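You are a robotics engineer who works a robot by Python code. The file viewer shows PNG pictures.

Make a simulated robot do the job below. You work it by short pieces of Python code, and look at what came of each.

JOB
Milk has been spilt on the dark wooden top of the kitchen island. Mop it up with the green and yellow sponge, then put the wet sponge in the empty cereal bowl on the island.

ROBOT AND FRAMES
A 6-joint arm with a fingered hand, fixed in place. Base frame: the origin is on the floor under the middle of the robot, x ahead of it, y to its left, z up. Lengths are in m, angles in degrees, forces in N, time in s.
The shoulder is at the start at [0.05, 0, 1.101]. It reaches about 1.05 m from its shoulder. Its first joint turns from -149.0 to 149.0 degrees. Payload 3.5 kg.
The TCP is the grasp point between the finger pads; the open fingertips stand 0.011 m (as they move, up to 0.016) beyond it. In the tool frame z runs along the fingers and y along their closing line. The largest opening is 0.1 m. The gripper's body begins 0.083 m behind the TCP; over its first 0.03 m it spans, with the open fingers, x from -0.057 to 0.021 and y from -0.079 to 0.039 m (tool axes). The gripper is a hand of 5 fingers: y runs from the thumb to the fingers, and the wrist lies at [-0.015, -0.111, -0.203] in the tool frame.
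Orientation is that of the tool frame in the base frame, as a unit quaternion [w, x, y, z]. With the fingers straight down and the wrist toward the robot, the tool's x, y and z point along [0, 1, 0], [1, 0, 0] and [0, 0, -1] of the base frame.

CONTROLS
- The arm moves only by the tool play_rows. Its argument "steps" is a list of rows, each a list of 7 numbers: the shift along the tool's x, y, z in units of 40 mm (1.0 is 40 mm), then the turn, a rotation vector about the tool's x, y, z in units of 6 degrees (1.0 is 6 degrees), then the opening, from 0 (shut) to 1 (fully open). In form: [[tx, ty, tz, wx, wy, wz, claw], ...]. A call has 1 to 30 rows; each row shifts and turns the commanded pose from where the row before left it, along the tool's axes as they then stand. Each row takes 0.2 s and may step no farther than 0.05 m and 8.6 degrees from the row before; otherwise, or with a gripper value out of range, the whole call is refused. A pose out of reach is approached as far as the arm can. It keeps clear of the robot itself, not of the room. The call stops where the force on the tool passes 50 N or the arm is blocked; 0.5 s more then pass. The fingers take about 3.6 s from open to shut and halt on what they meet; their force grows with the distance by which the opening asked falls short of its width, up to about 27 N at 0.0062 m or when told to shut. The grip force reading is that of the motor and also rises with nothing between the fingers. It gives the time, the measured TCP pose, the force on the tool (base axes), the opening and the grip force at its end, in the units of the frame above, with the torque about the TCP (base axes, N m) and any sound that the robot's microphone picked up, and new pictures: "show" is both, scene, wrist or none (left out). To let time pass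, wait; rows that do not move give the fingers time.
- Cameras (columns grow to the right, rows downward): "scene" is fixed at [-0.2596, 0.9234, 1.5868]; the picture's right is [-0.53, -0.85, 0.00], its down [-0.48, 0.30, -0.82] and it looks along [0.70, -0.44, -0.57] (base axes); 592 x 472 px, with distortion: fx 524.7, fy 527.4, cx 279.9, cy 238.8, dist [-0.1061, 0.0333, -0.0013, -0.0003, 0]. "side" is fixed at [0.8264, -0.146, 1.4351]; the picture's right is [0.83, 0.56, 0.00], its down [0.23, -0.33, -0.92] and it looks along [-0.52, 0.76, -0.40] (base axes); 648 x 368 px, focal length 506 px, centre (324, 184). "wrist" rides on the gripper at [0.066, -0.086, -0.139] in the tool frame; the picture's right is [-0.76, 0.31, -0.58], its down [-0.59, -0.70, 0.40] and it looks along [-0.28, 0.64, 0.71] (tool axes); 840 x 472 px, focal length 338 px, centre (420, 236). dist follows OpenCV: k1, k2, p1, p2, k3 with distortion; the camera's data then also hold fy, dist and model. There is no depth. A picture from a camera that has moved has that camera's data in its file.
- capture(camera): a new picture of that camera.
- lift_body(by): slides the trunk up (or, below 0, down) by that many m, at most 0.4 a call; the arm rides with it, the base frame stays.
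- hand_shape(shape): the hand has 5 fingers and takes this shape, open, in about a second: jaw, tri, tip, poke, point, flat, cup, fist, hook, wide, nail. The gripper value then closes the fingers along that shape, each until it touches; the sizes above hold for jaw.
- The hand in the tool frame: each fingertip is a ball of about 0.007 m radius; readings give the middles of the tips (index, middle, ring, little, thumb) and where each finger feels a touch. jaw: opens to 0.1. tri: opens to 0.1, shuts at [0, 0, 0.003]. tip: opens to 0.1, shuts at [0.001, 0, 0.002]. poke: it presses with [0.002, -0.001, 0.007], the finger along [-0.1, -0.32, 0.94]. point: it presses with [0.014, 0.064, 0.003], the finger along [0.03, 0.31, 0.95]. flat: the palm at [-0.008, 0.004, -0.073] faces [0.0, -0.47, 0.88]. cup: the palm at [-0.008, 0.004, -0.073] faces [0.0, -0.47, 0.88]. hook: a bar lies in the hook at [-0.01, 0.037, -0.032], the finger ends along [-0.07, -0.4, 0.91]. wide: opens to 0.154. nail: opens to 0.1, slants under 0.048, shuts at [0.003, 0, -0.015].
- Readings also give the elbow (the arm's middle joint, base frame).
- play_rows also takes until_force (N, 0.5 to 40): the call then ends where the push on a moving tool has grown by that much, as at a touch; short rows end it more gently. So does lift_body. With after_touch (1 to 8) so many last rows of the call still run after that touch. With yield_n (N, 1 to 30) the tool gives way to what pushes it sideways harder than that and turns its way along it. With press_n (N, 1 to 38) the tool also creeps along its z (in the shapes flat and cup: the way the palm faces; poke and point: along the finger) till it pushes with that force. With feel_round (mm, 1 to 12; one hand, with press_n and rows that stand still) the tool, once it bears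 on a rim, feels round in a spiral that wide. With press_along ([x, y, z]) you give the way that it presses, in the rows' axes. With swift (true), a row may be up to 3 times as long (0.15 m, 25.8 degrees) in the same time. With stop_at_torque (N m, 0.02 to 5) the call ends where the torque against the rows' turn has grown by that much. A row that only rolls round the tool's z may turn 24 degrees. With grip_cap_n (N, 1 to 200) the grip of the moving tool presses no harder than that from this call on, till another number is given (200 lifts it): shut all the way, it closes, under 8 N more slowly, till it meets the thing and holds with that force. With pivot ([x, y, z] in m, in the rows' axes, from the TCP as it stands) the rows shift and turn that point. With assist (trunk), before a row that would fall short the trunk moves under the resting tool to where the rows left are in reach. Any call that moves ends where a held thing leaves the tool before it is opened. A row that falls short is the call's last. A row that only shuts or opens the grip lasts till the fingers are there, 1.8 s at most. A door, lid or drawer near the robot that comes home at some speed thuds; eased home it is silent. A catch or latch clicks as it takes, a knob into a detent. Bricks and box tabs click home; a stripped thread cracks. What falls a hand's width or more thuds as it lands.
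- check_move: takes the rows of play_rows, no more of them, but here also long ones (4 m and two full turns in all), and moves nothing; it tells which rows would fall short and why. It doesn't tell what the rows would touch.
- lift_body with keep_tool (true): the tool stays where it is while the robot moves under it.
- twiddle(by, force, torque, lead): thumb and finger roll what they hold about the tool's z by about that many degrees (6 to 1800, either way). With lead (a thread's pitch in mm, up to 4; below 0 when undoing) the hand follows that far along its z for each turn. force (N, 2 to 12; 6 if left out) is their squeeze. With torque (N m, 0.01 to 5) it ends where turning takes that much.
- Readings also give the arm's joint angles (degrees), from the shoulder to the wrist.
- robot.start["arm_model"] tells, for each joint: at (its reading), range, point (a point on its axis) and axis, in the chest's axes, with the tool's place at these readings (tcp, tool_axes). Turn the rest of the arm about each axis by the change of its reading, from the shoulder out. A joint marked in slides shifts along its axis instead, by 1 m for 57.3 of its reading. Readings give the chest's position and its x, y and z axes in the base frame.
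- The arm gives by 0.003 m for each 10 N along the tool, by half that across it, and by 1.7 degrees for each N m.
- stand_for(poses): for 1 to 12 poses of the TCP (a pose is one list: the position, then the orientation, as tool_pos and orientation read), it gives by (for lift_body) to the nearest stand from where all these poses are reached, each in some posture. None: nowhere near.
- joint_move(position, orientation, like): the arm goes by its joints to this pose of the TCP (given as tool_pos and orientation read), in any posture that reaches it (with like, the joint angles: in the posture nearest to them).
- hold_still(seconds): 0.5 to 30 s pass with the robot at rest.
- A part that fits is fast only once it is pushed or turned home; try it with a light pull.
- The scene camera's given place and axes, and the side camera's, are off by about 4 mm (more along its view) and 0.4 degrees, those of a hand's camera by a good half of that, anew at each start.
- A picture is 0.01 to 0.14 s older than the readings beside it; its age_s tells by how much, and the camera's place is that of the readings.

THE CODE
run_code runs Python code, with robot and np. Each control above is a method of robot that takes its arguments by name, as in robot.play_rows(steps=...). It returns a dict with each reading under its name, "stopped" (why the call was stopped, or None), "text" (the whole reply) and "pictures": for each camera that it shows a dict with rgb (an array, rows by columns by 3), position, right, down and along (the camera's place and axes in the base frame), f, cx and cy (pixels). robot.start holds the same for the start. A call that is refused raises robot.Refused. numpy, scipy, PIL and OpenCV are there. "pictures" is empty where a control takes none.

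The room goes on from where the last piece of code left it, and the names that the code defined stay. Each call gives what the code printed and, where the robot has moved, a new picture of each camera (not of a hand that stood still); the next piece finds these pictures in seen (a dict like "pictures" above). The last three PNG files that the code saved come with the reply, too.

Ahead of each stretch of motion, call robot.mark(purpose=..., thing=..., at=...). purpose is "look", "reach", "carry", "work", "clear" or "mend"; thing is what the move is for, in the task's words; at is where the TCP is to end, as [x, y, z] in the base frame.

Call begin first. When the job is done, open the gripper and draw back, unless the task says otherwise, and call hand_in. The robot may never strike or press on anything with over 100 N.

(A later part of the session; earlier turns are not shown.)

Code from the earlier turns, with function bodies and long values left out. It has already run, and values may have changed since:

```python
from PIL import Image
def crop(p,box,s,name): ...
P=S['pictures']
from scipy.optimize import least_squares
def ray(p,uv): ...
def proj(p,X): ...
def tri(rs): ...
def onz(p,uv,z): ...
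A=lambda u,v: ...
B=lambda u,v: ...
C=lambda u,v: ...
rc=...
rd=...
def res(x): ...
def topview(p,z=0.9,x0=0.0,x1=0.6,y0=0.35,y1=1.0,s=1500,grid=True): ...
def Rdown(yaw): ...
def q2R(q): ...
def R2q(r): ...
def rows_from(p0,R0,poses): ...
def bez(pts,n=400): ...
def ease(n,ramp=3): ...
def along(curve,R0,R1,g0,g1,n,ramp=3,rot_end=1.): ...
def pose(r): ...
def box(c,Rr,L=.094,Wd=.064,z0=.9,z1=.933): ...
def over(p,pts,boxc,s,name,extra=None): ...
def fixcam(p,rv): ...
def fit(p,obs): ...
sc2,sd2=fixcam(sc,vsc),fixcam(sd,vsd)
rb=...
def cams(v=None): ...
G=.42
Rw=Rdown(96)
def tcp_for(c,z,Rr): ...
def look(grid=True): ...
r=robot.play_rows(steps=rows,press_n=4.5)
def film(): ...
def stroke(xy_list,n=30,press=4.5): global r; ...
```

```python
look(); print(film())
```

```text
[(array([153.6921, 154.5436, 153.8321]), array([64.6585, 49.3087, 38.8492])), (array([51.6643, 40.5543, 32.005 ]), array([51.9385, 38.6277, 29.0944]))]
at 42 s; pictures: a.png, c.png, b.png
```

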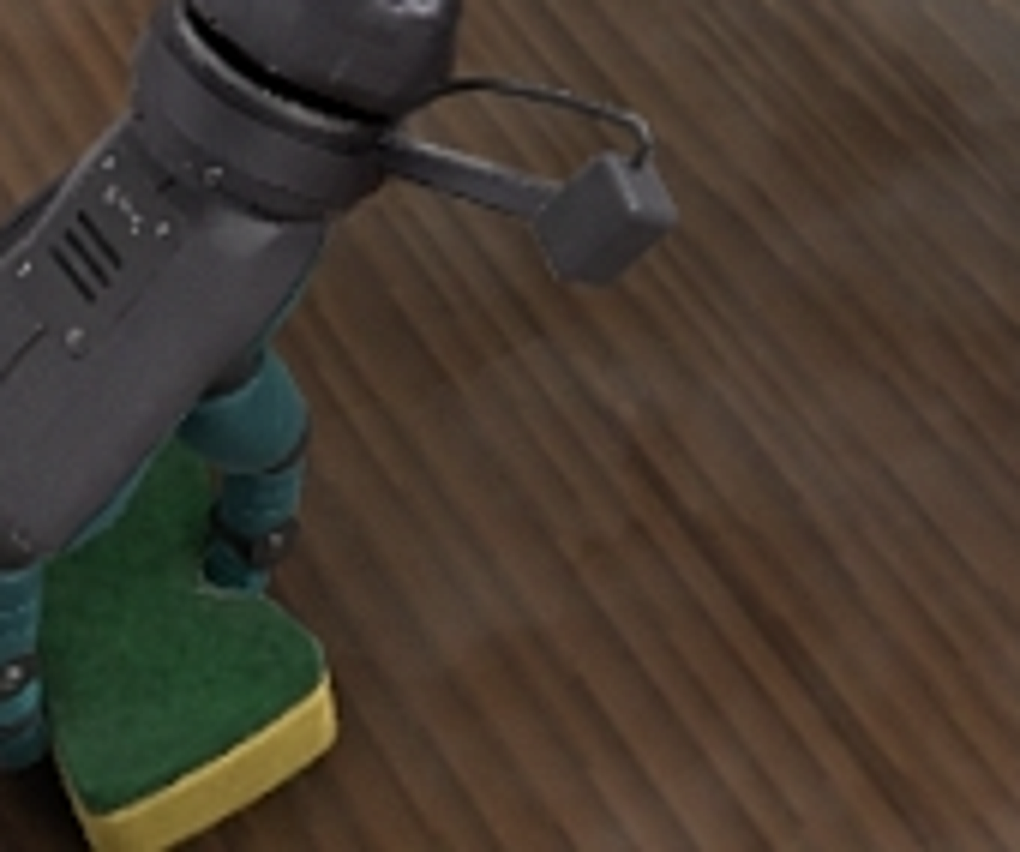

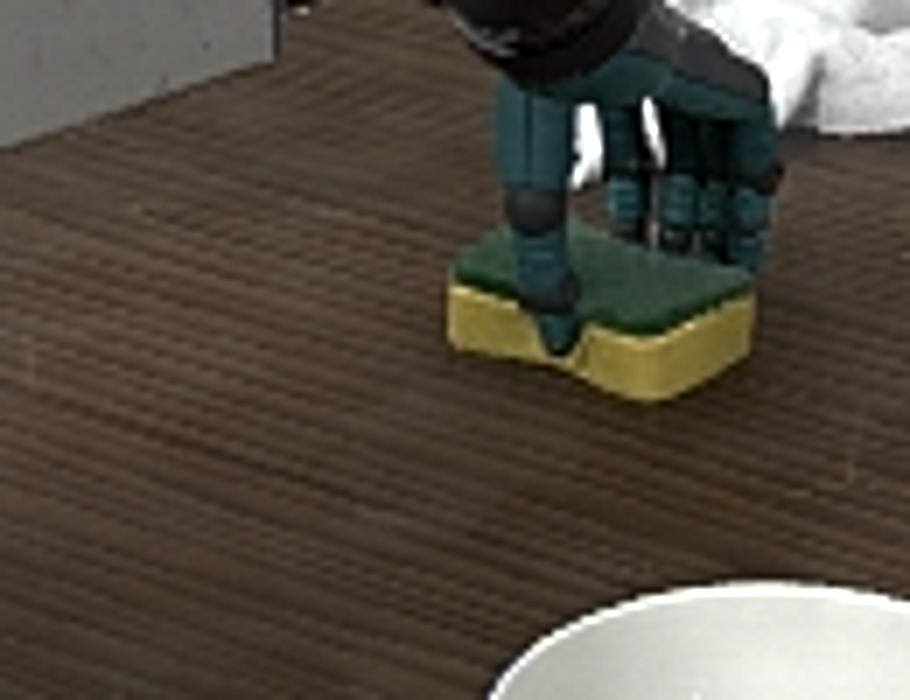

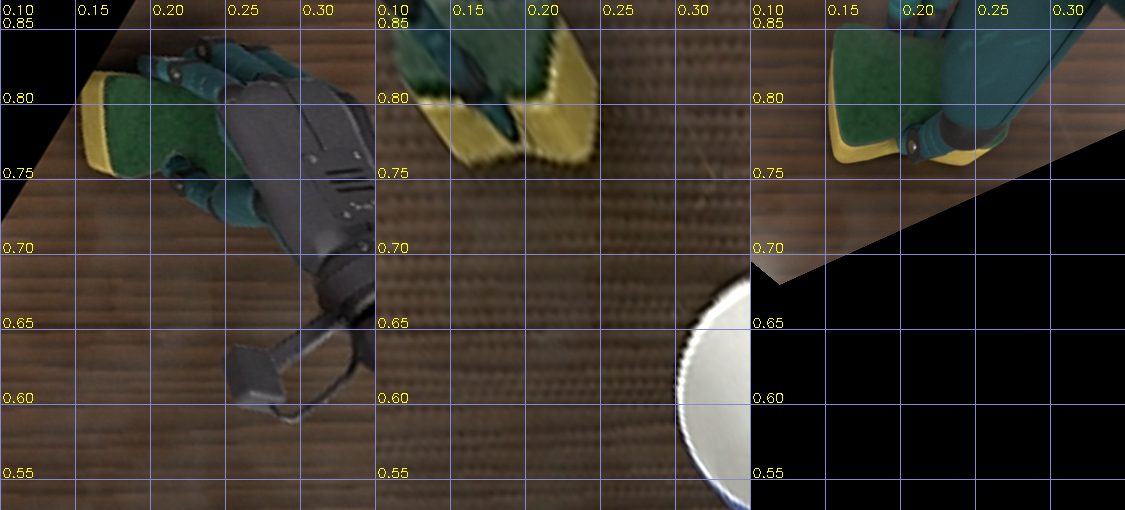

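```python
stroke([(.205,.75),(.207,.69),(.21,.61)])
```

```text
{'stopped': None, 'tool_pos': [0.2068, 0.6075, 0.9173], 'contact_force': [-0.3, 2.1, 4.7], 'finger_gap': 0.0416, 'grip_force': 0.9}
at 49 s; pictures: scene, wrist, side
```

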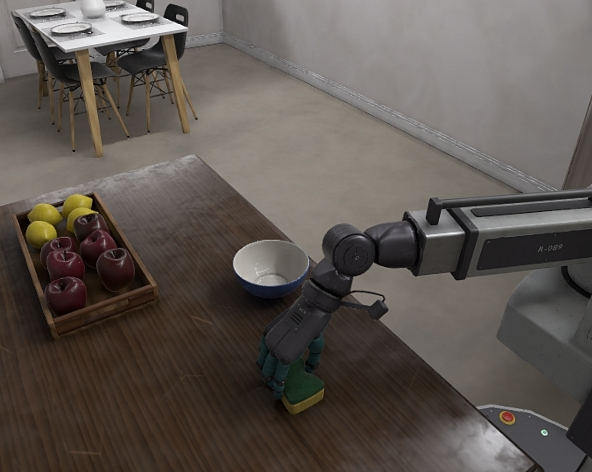

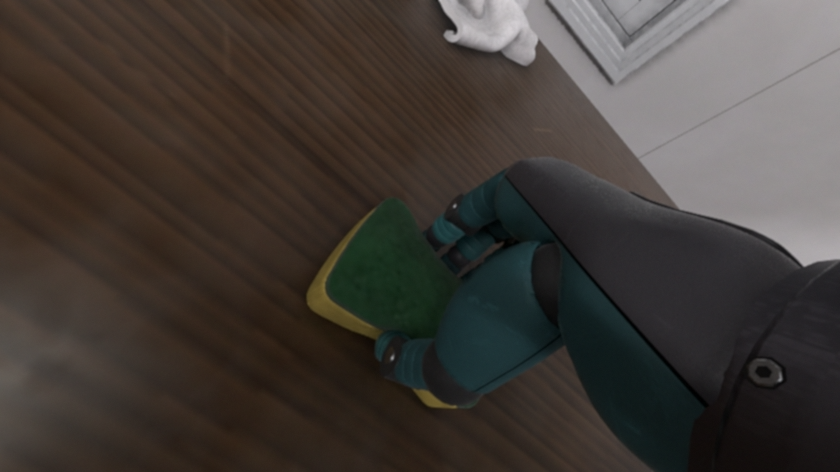

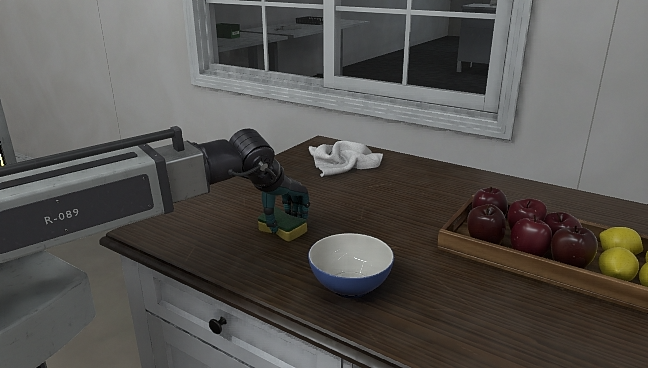

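```python
look(False); print(film()); print(r['text'])
```

```text
[(array([153.6921, 154.5436, 153.8321]), array([64.6585, 49.3087, 38.8492])), (array([51.2014, 40.0107, 31.4321]), array([58.5621, 44.3138, 34.2144]))]
time_s: 48.9
tool_pos: [0.2068, 0.6075, 0.9173]
orientation: [-0.002, -0.048, 0.999, 0.002]
contact_force: [-0.3, 2.1, 4.7]
ft_torque: [0.09, -0.07, 0.05]
finger_gap: 0.0416
grip_force: 0.9
shape: jaw
fingertips: [[0.0064, 0.0379, 0.0037], [-0.011, 0.0288, 0.0042], [-0.0285, 0.0292, 0.001], [-0.0421, 0.0283, -0.012], [0.0021, -0.0251, 0.0024]]
joint angles: [-69.6, 92.2, 0.0, 2.8, 18.3, -59.0, -30.7]
elbow: [0.2003, 0.4063, 1.118]
joints allow a turn about the tool's z of: [140.0, -100.0]
trunk travel left (down, up): [-0.596, 0.114]
chest position: [-0.0023, 0.0021, 1.1013]
chest axes: [[1.0, 0.0, 0.0016], [0.0, 1.0, -0.0018], [-0.0016, 0.0018, 1.0]]
at 49 s; pictures: a.png, c.png, b.png
```

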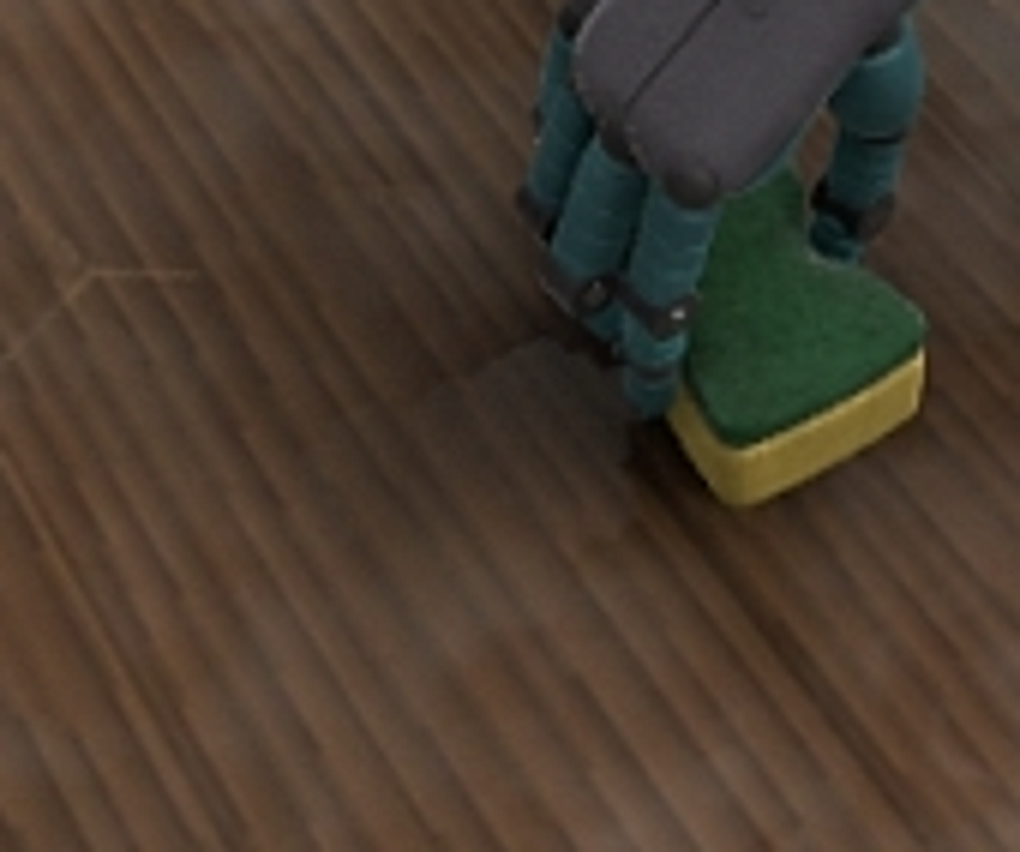

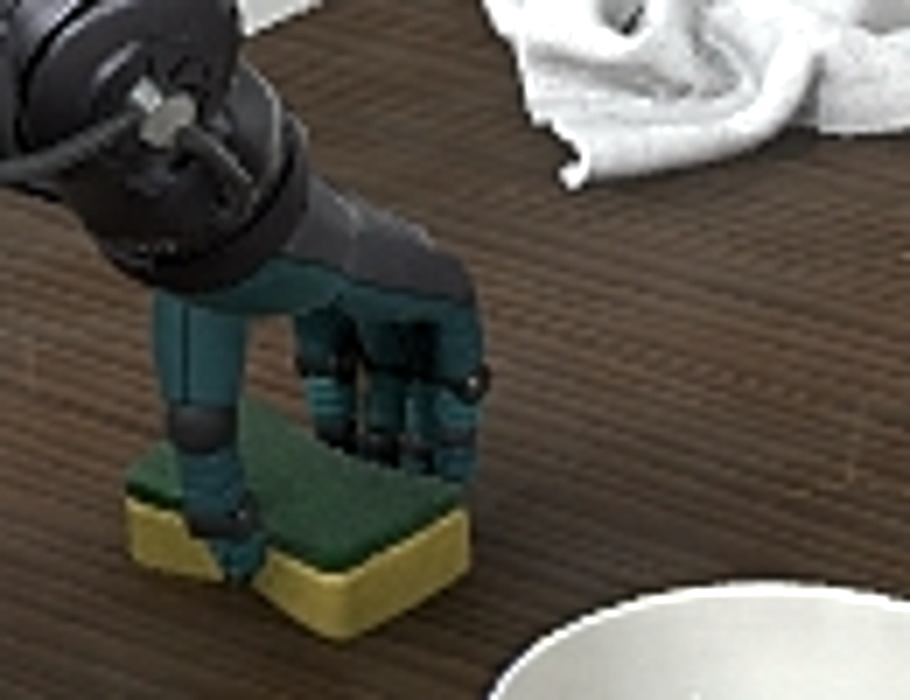

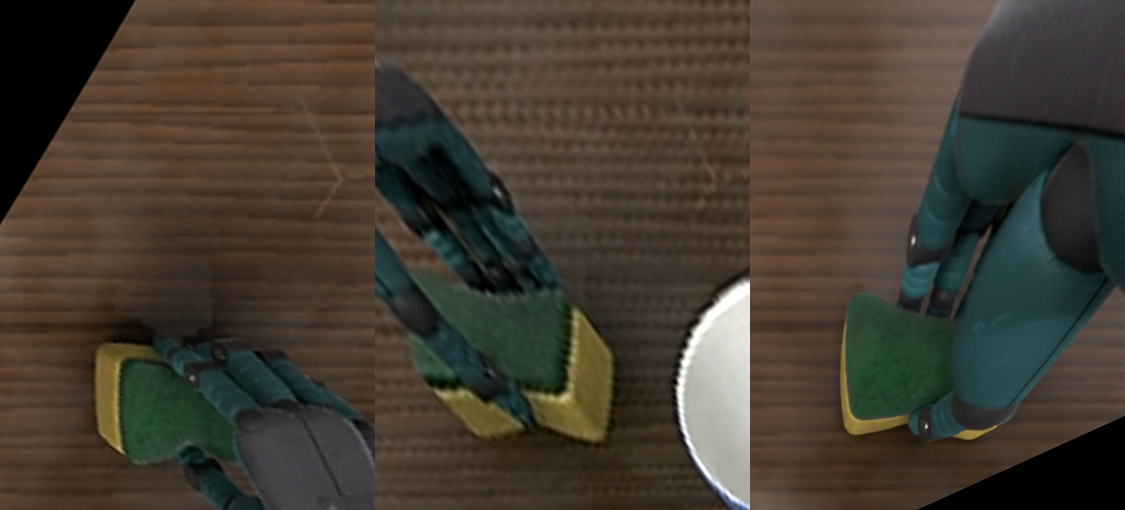

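```python
bowl=rb.x[:2].copy(); Rb=Rdown(82); off=np.array([-.004,.003,0])
p,Rc=pose(r); pb=tcp_for(bowl,1.008,Rb)
curve=bez([p,p+[0,0,.125],pb+[-.04,.02,.075],pb])
poses=along(curve,Rc,Rb,G,G,16,ramp=3,rot_end=.9)
for q,_,_ in poses: print(q, round(np.linalg.norm(q[:2]-bowl),3))
rows=rows_from(p,Rc,poses)
ck=robot.check_move(steps=rows); print(ck['text'])
ok=all(q[2]>1.005 for q in curve if np.linalg.norm(q[:2]-bowl)<.15)
if ok and ck['text'].startswith('every row'):
    robot.mark(purpose="carry",thing="wet sponge",at=[float(pb[0]),float(pb[1]),.95])
    r=robot.play_rows(steps=rows); print(r['text'])
```

```text
[0.2069 0.6074 0.9231] 0.255
[0.2084 0.6068 0.9369] 0.254
[0.2143 0.6044 0.9582] 0.247
[0.2255 0.5997 0.9796] 0.235
[0.2406 0.5934 0.9981] 0.219
[0.2584 0.586  1.0133] 0.2
[0.2782 0.5777 1.0255] 0.178
[0.2993 0.5688 1.0348] 0.155
[0.3212 0.5595 1.0413] 0.131
[0.3436 0.55   1.0449] 0.107
[0.3663 0.5403 1.0454] 0.082
[0.3887 0.5305 1.0424] 0.058
[0.4102 0.5211 1.0348] 0.035
[0.4273 0.5134 1.023 ] 0.016
[0.4359 0.5093 1.0128] 0.007
[0.4387 0.5079 1.008 ] 0.005
every row is in reach
fingertips at the last pose, as now bent (base frame): [[0.438, 0.545, 1.003], [0.453, 0.534, 1.003], [0.47, 0.532, 1.006], [0.485, 0.529, 1.019], [0.433, 0.482, 1.004]]
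time_s: 52.6
tool_pos: [0.4384, 0.5064, 1.0084]
orientation: [0.002, 0.069, 0.998, 0.001]
contact_force: [0.2, 0.3, -1.2]
ft_torque: [-0.04, 0.01, 0.02]
finger_gap: 0.0403
grip_force: 1.1
shape: jaw
fingertips: [[0.0061, 0.0355, 0.0038], [-0.0106, 0.0276, 0.0045], [-0.0278, 0.0282, 0.0006], [-0.0424, 0.0271, -0.0114], [0.0009, -0.0276, 0.0031]]
joint angles: [-45.3, 101.3, 0.0, 4.8, 22.3, -71.4, -38.3]
elbow: [0.3685, 0.3232, 1.1932]
joints allow a turn about the tool's z of: [140.0, -30.0]
trunk travel left (down, up): [-0.596, 0.114]
chest position: [-0.0012, 0.0024, 1.1011]
chest axes: [[1.0, 0.0, 0.001], [0.0, 1.0, -0.0016], [-0.001, 0.0016, 1.0]]
at 53 s; pictures: scene, wrist, side
```

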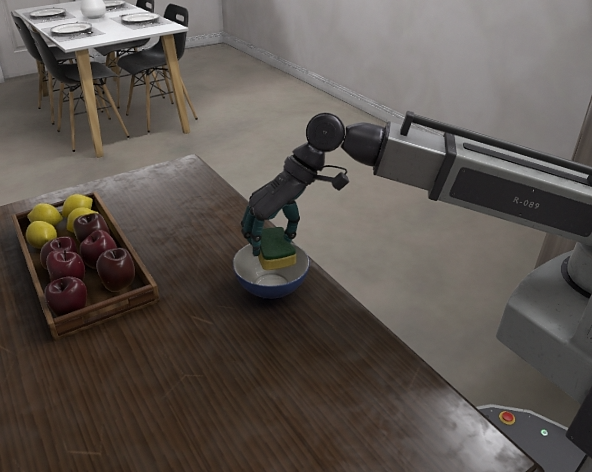

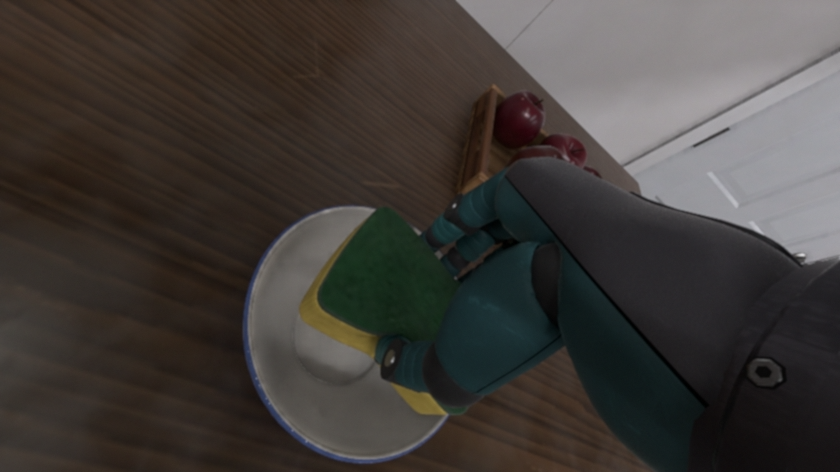

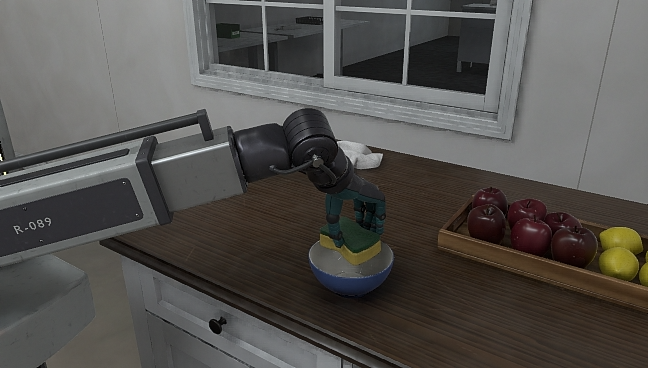

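```python
a_,b_,w_=cams(); p,Rc=pose(r)
rw=[(245,320),(255,272),(285,231),(330,209),(365,207),(253,380),(285,428),(330,456),(375,461),(415,447),(442,422)]
rb2=least_squares(lambda x:[np.linalg.norm(onz(pp,q,x[2])[:2]-x[:2])-x[3] for pp,qs in((sc2,rc),(sd2,rd),(w_,rw)) for q in qs],rb.x); print(rb2.x,np.abs(rb2.fun).max())
th=np.linspace(0,6.28,30); rim=np.c_[rb2.x[0]+rb2.x[3]*np.cos(th),rb2.x[1]+rb2.x[3]*np.sin(th),th*0+rb2.x[2]]
c=p+Rc.apply(off); bx=box(c,Rc,z0=p[2]-.023,z1=p[2]+.008); print(c)
over(a_,bx,(150,200,350,460),4,'a.png',rim); over(b_,bx,(290,190,410,310),7,'b.png',rim); over(w_,bx,(220,180,520,472),3,'c.png',rim)
```

```text
[0.4424 0.5104 0.9693 0.0737] 0.0032024992322300244
[0.4428 0.5088 1.0084]
at 53 s; pictures: a.png, b.png, c.png
```

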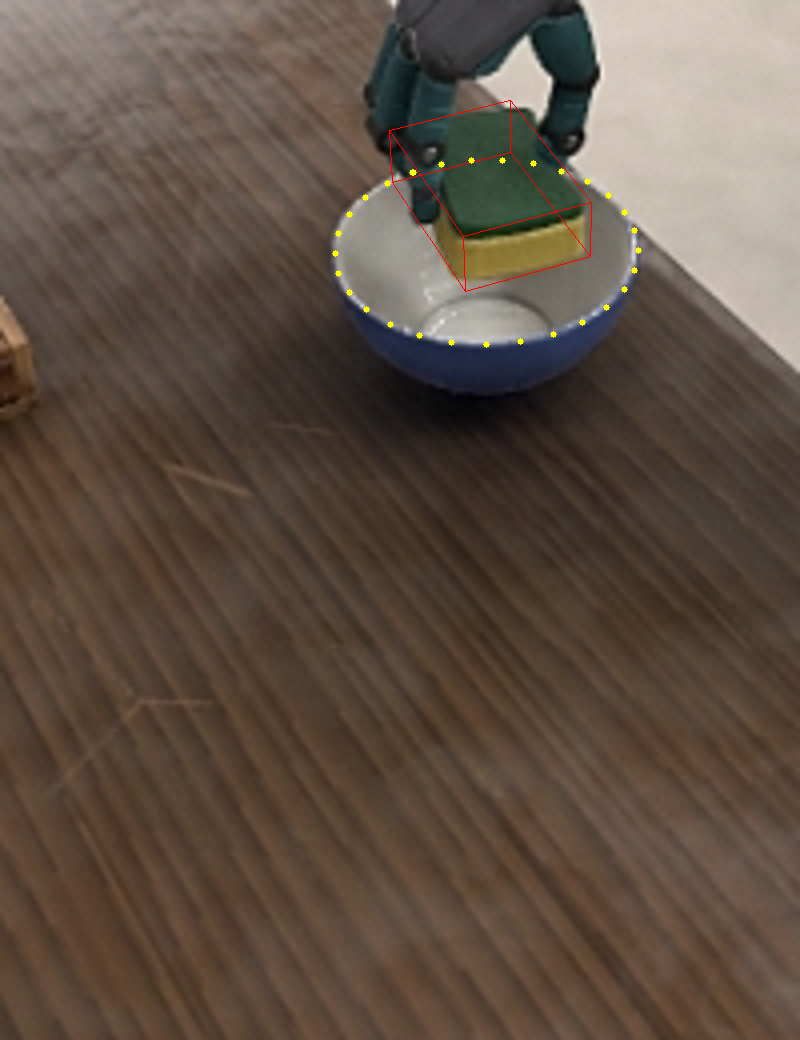

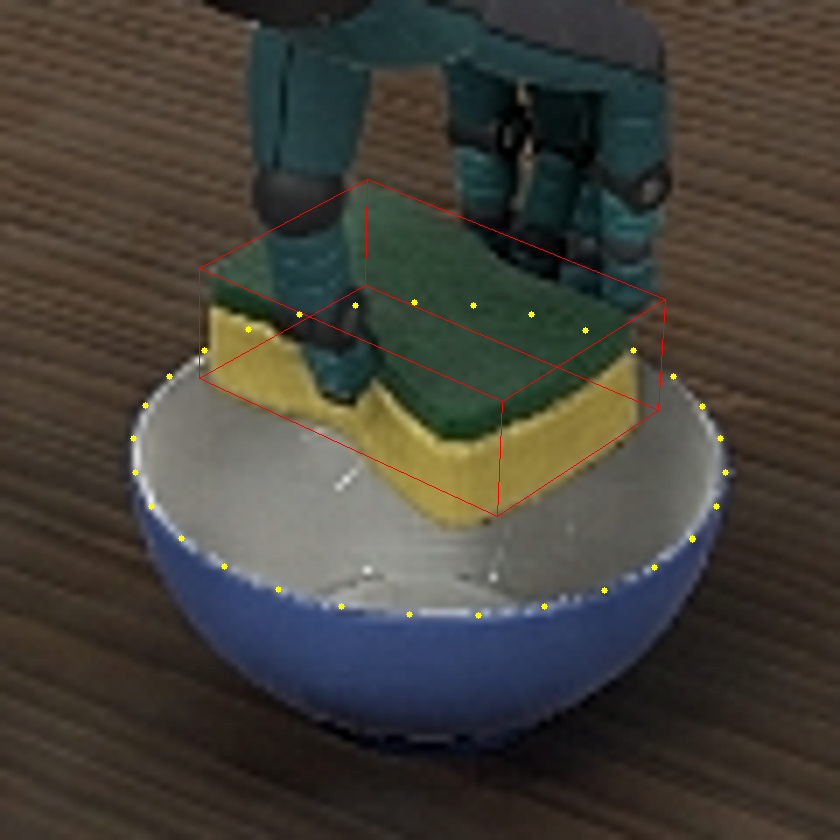

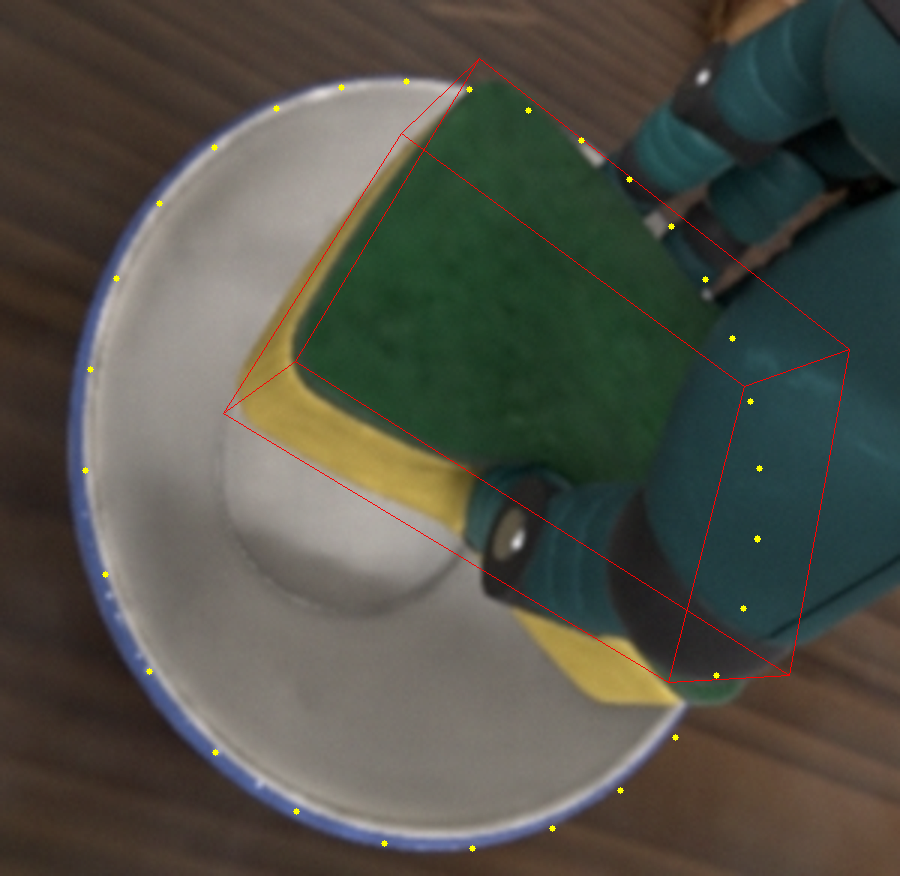

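```python
p,Rc=pose(r); off=np.array([-.004,.001,0]); pe=tcp_for(rb2.x[:2],.944,Rb)
rows=rows_from(p,Rc,along(bez([p,pe+[0,0,.045],pe]),Rc,Rb,G,G,14,ramp=2))
robot.mark(purpose="carry",thing="wet sponge",at=pe.tolist())
r=robot.play_rows(steps=rows,until_force=2.0); print(r['text'])
```

```text
time_s: 56.5
tool_pos: [0.4377, 0.5114, 0.9429]
orientation: [-0.001, 0.068, 0.998, 0.001]
contact_force: [1.4, 1.1, 0.8]
ft_torque: [0.01, -0.06, 0.0]
finger_gap: 0.0418
grip_force: 1.1
shape: jaw
fingertips: [[0.0059, 0.0372, 0.0042], [-0.0106, 0.0276, 0.0045], [-0.0278, 0.0282, 0.0006], [-0.0424, 0.0271, -0.0114], [0.0009, -0.0279, 0.0031]]
joint angles: [-45.5, 94.6, 0.0, 4.4, 23.6, -65.3, -40.9]
elbow: [0.369, 0.3243, 1.141]
joints allow a turn about the tool's z of: [150.0, -40.0]
trunk travel left (down, up): [-0.596, 0.114]
chest position: [-0.0013, 0.0024, 1.1011]
chest axes: [[1.0, 0.0, 0.0011], [0.0, 1.0, -0.0016], [-0.0011, 0.0016, 1.0]]
at 56 s; pictures: scene, wrist, side
```

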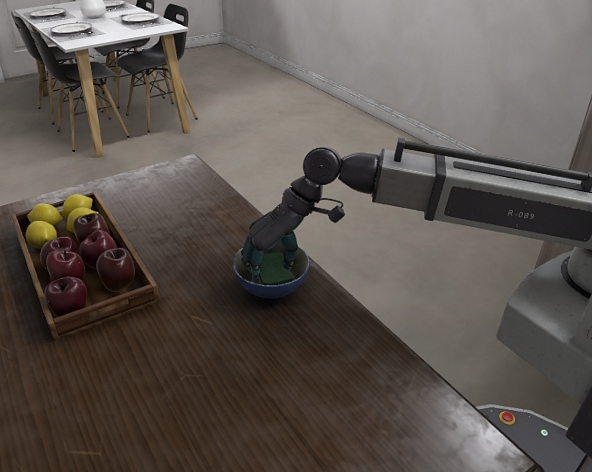

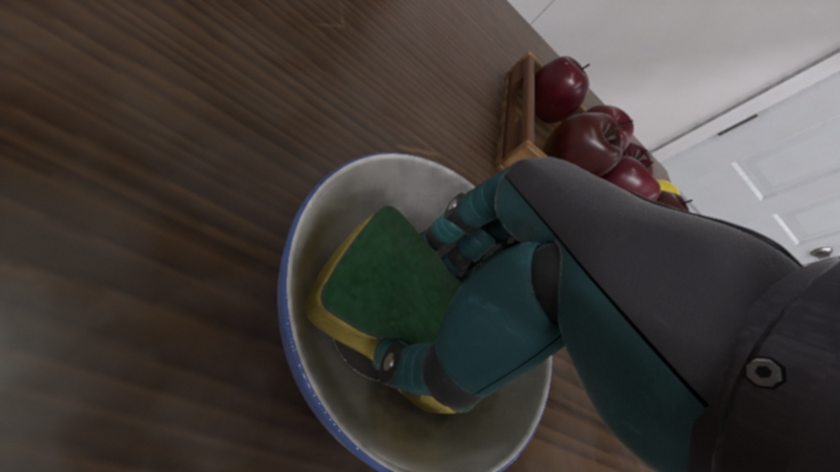

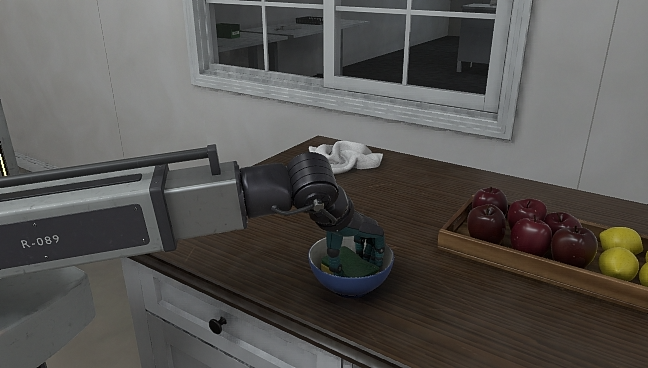

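```python
p,Rc=pose(r); pe=p+[0,0,.17]
robot.mark(purpose="clear",thing="wet sponge",at=pe.tolist())
poses=along(bez([p,pe]),Rc,Rc,.69,.69,12,ramp=5)
poses=[(q,rr,float(np.interp(q[2],[.985,1.1],[.69,1]))) for q,rr,g in poses]
rows=[[0,0,0,0,0,0,.69]]+rows_from(p,Rc,poses)
r=robot.play_rows(steps=rows); print(r['text'])
```

```text
time_s: 60.0
tool_pos: [0.4379, 0.5097, 1.1135]
orientation: [-0.001, 0.068, 0.998, 0.001]
contact_force: [0.4, -0.1, 0.1]
ft_torque: [-0.02, -0.01, -0.01]
finger_gap: 0.1003
grip_force: 0.0
shape: jaw
fingertips: [[0.0062, 0.056, -0.0006], [-0.0114, 0.0568, 0.0043], [-0.0282, 0.0553, 0.0009], [-0.0441, 0.0541, -0.0215], [-0.0002, -0.0578, 0.0026]]
joint angles: [-45.5, 111.1, 0.0, 6.6, 21.6, -80.6, -34.2]
elbow: [0.3767, 0.3298, 1.2811]
joints allow a turn about the tool's z of: [120.0, -20.0]
trunk travel left (down, up): [-0.596, 0.114]
chest position: [-0.0012, 0.0024, 1.1011]
chest axes: [[1.0, 0.0, 0.001], [0.0, 1.0, -0.0016], [-0.001, 0.0016, 1.0]]
at 60 s; pictures: scene, wrist, side
```

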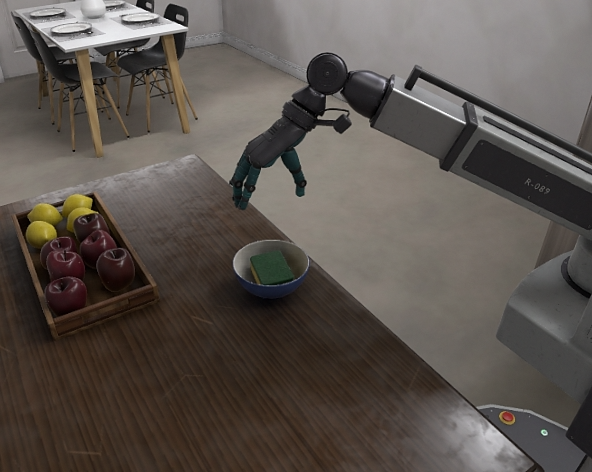

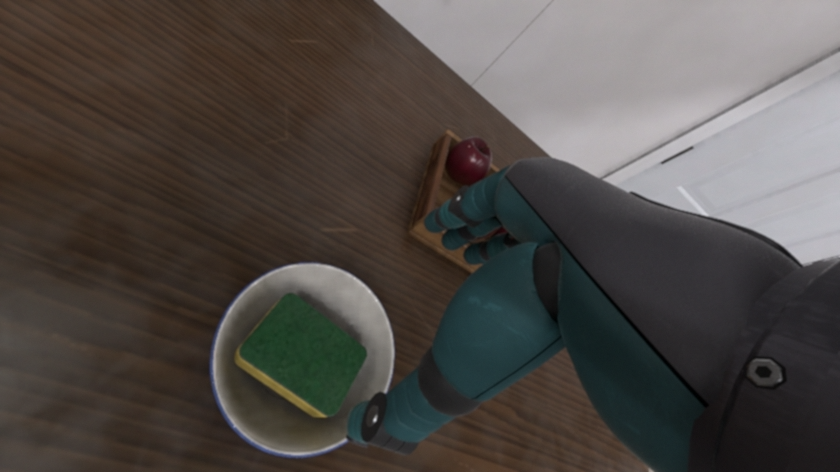

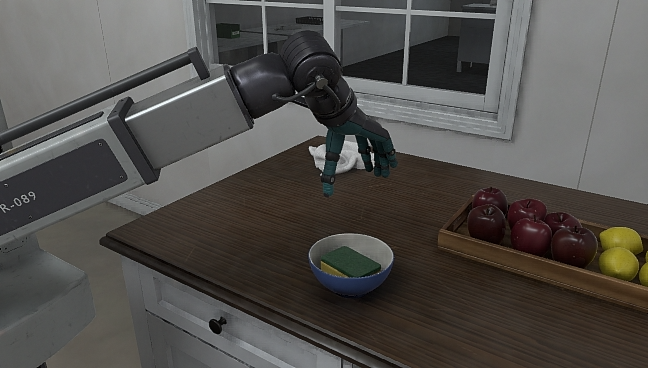

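```python
for k,bxx,n in(('scene',(0,180,400,472),'a.png'),('side',(200,130,648,330),'b.png')):
    a=np.asarray(P[k]['rgb']).astype(float)[bxx[1]:bxx[3],bxx[0]:bxx[2]]; b=np.asarray(seen[k]['rgb']).astype(float)[bxx[1]:bxx[3],bxx[0]:bxx[2]]
    im=np.clip(np.vstack([b*1.5,128+(b-a)*5]),0,255).astype(np.uint8)
    Image.fromarray(im).resize((im.shape[1]*2,im.shape[0]*2),Image.BICUBIC).save(n)
```

```text
at 60 s; pictures: a.png, b.png
```

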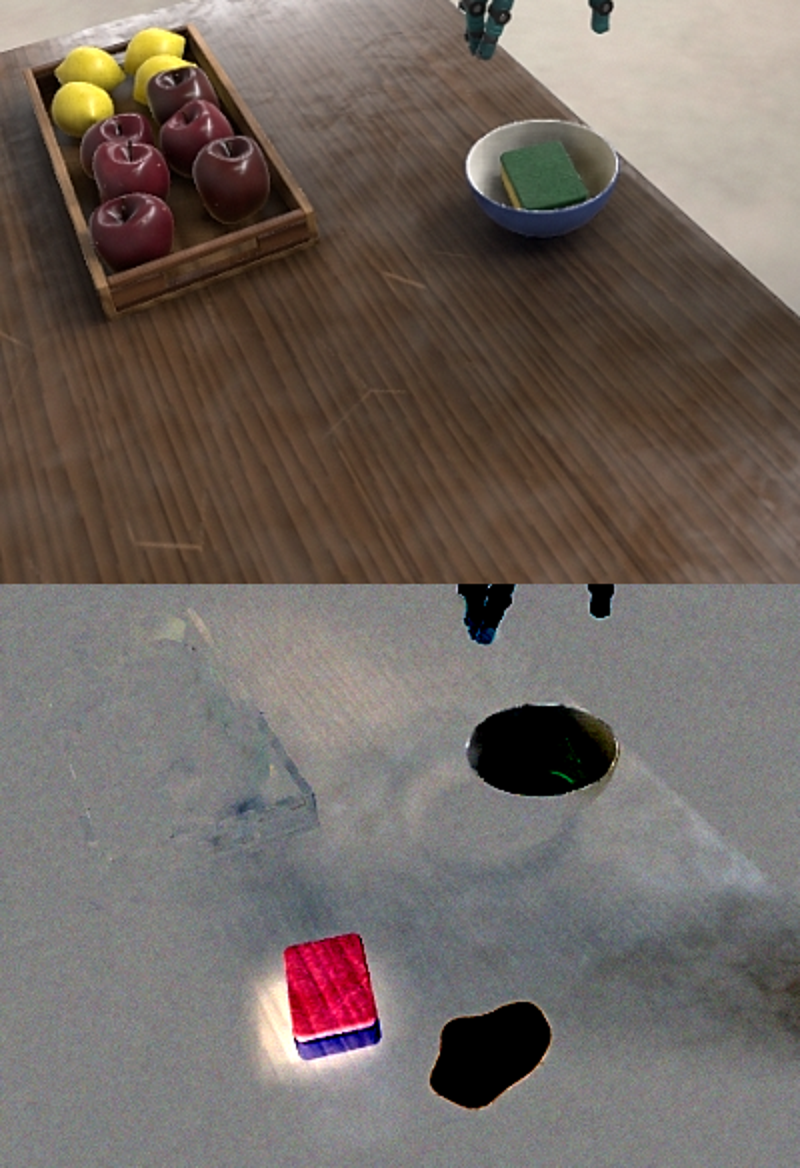

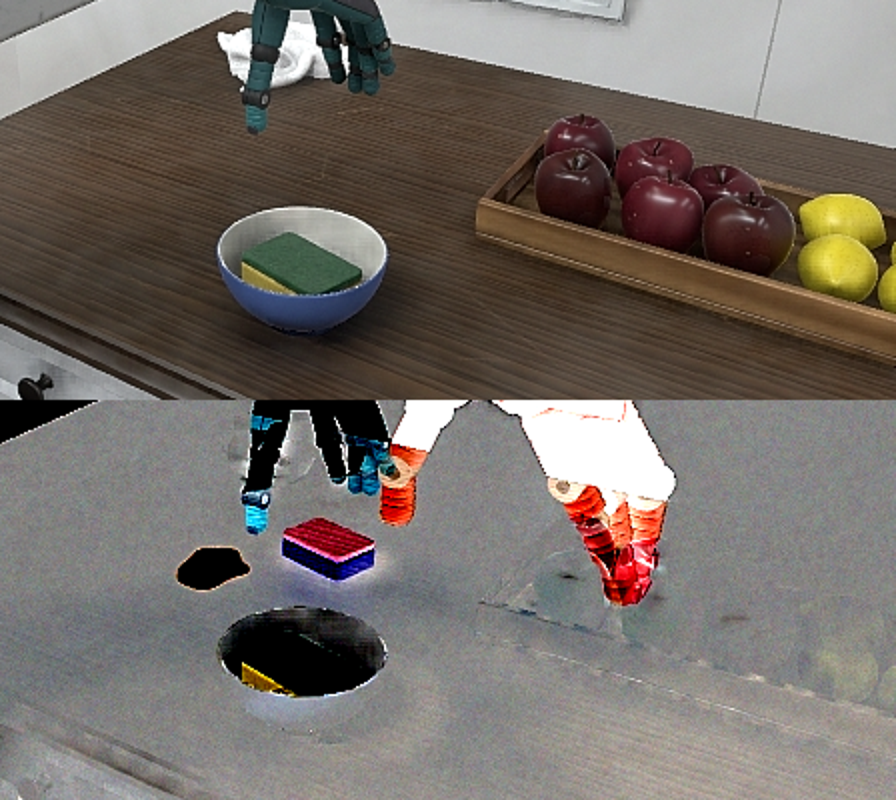

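Request:
hand_in()

```text
Handed in.
```

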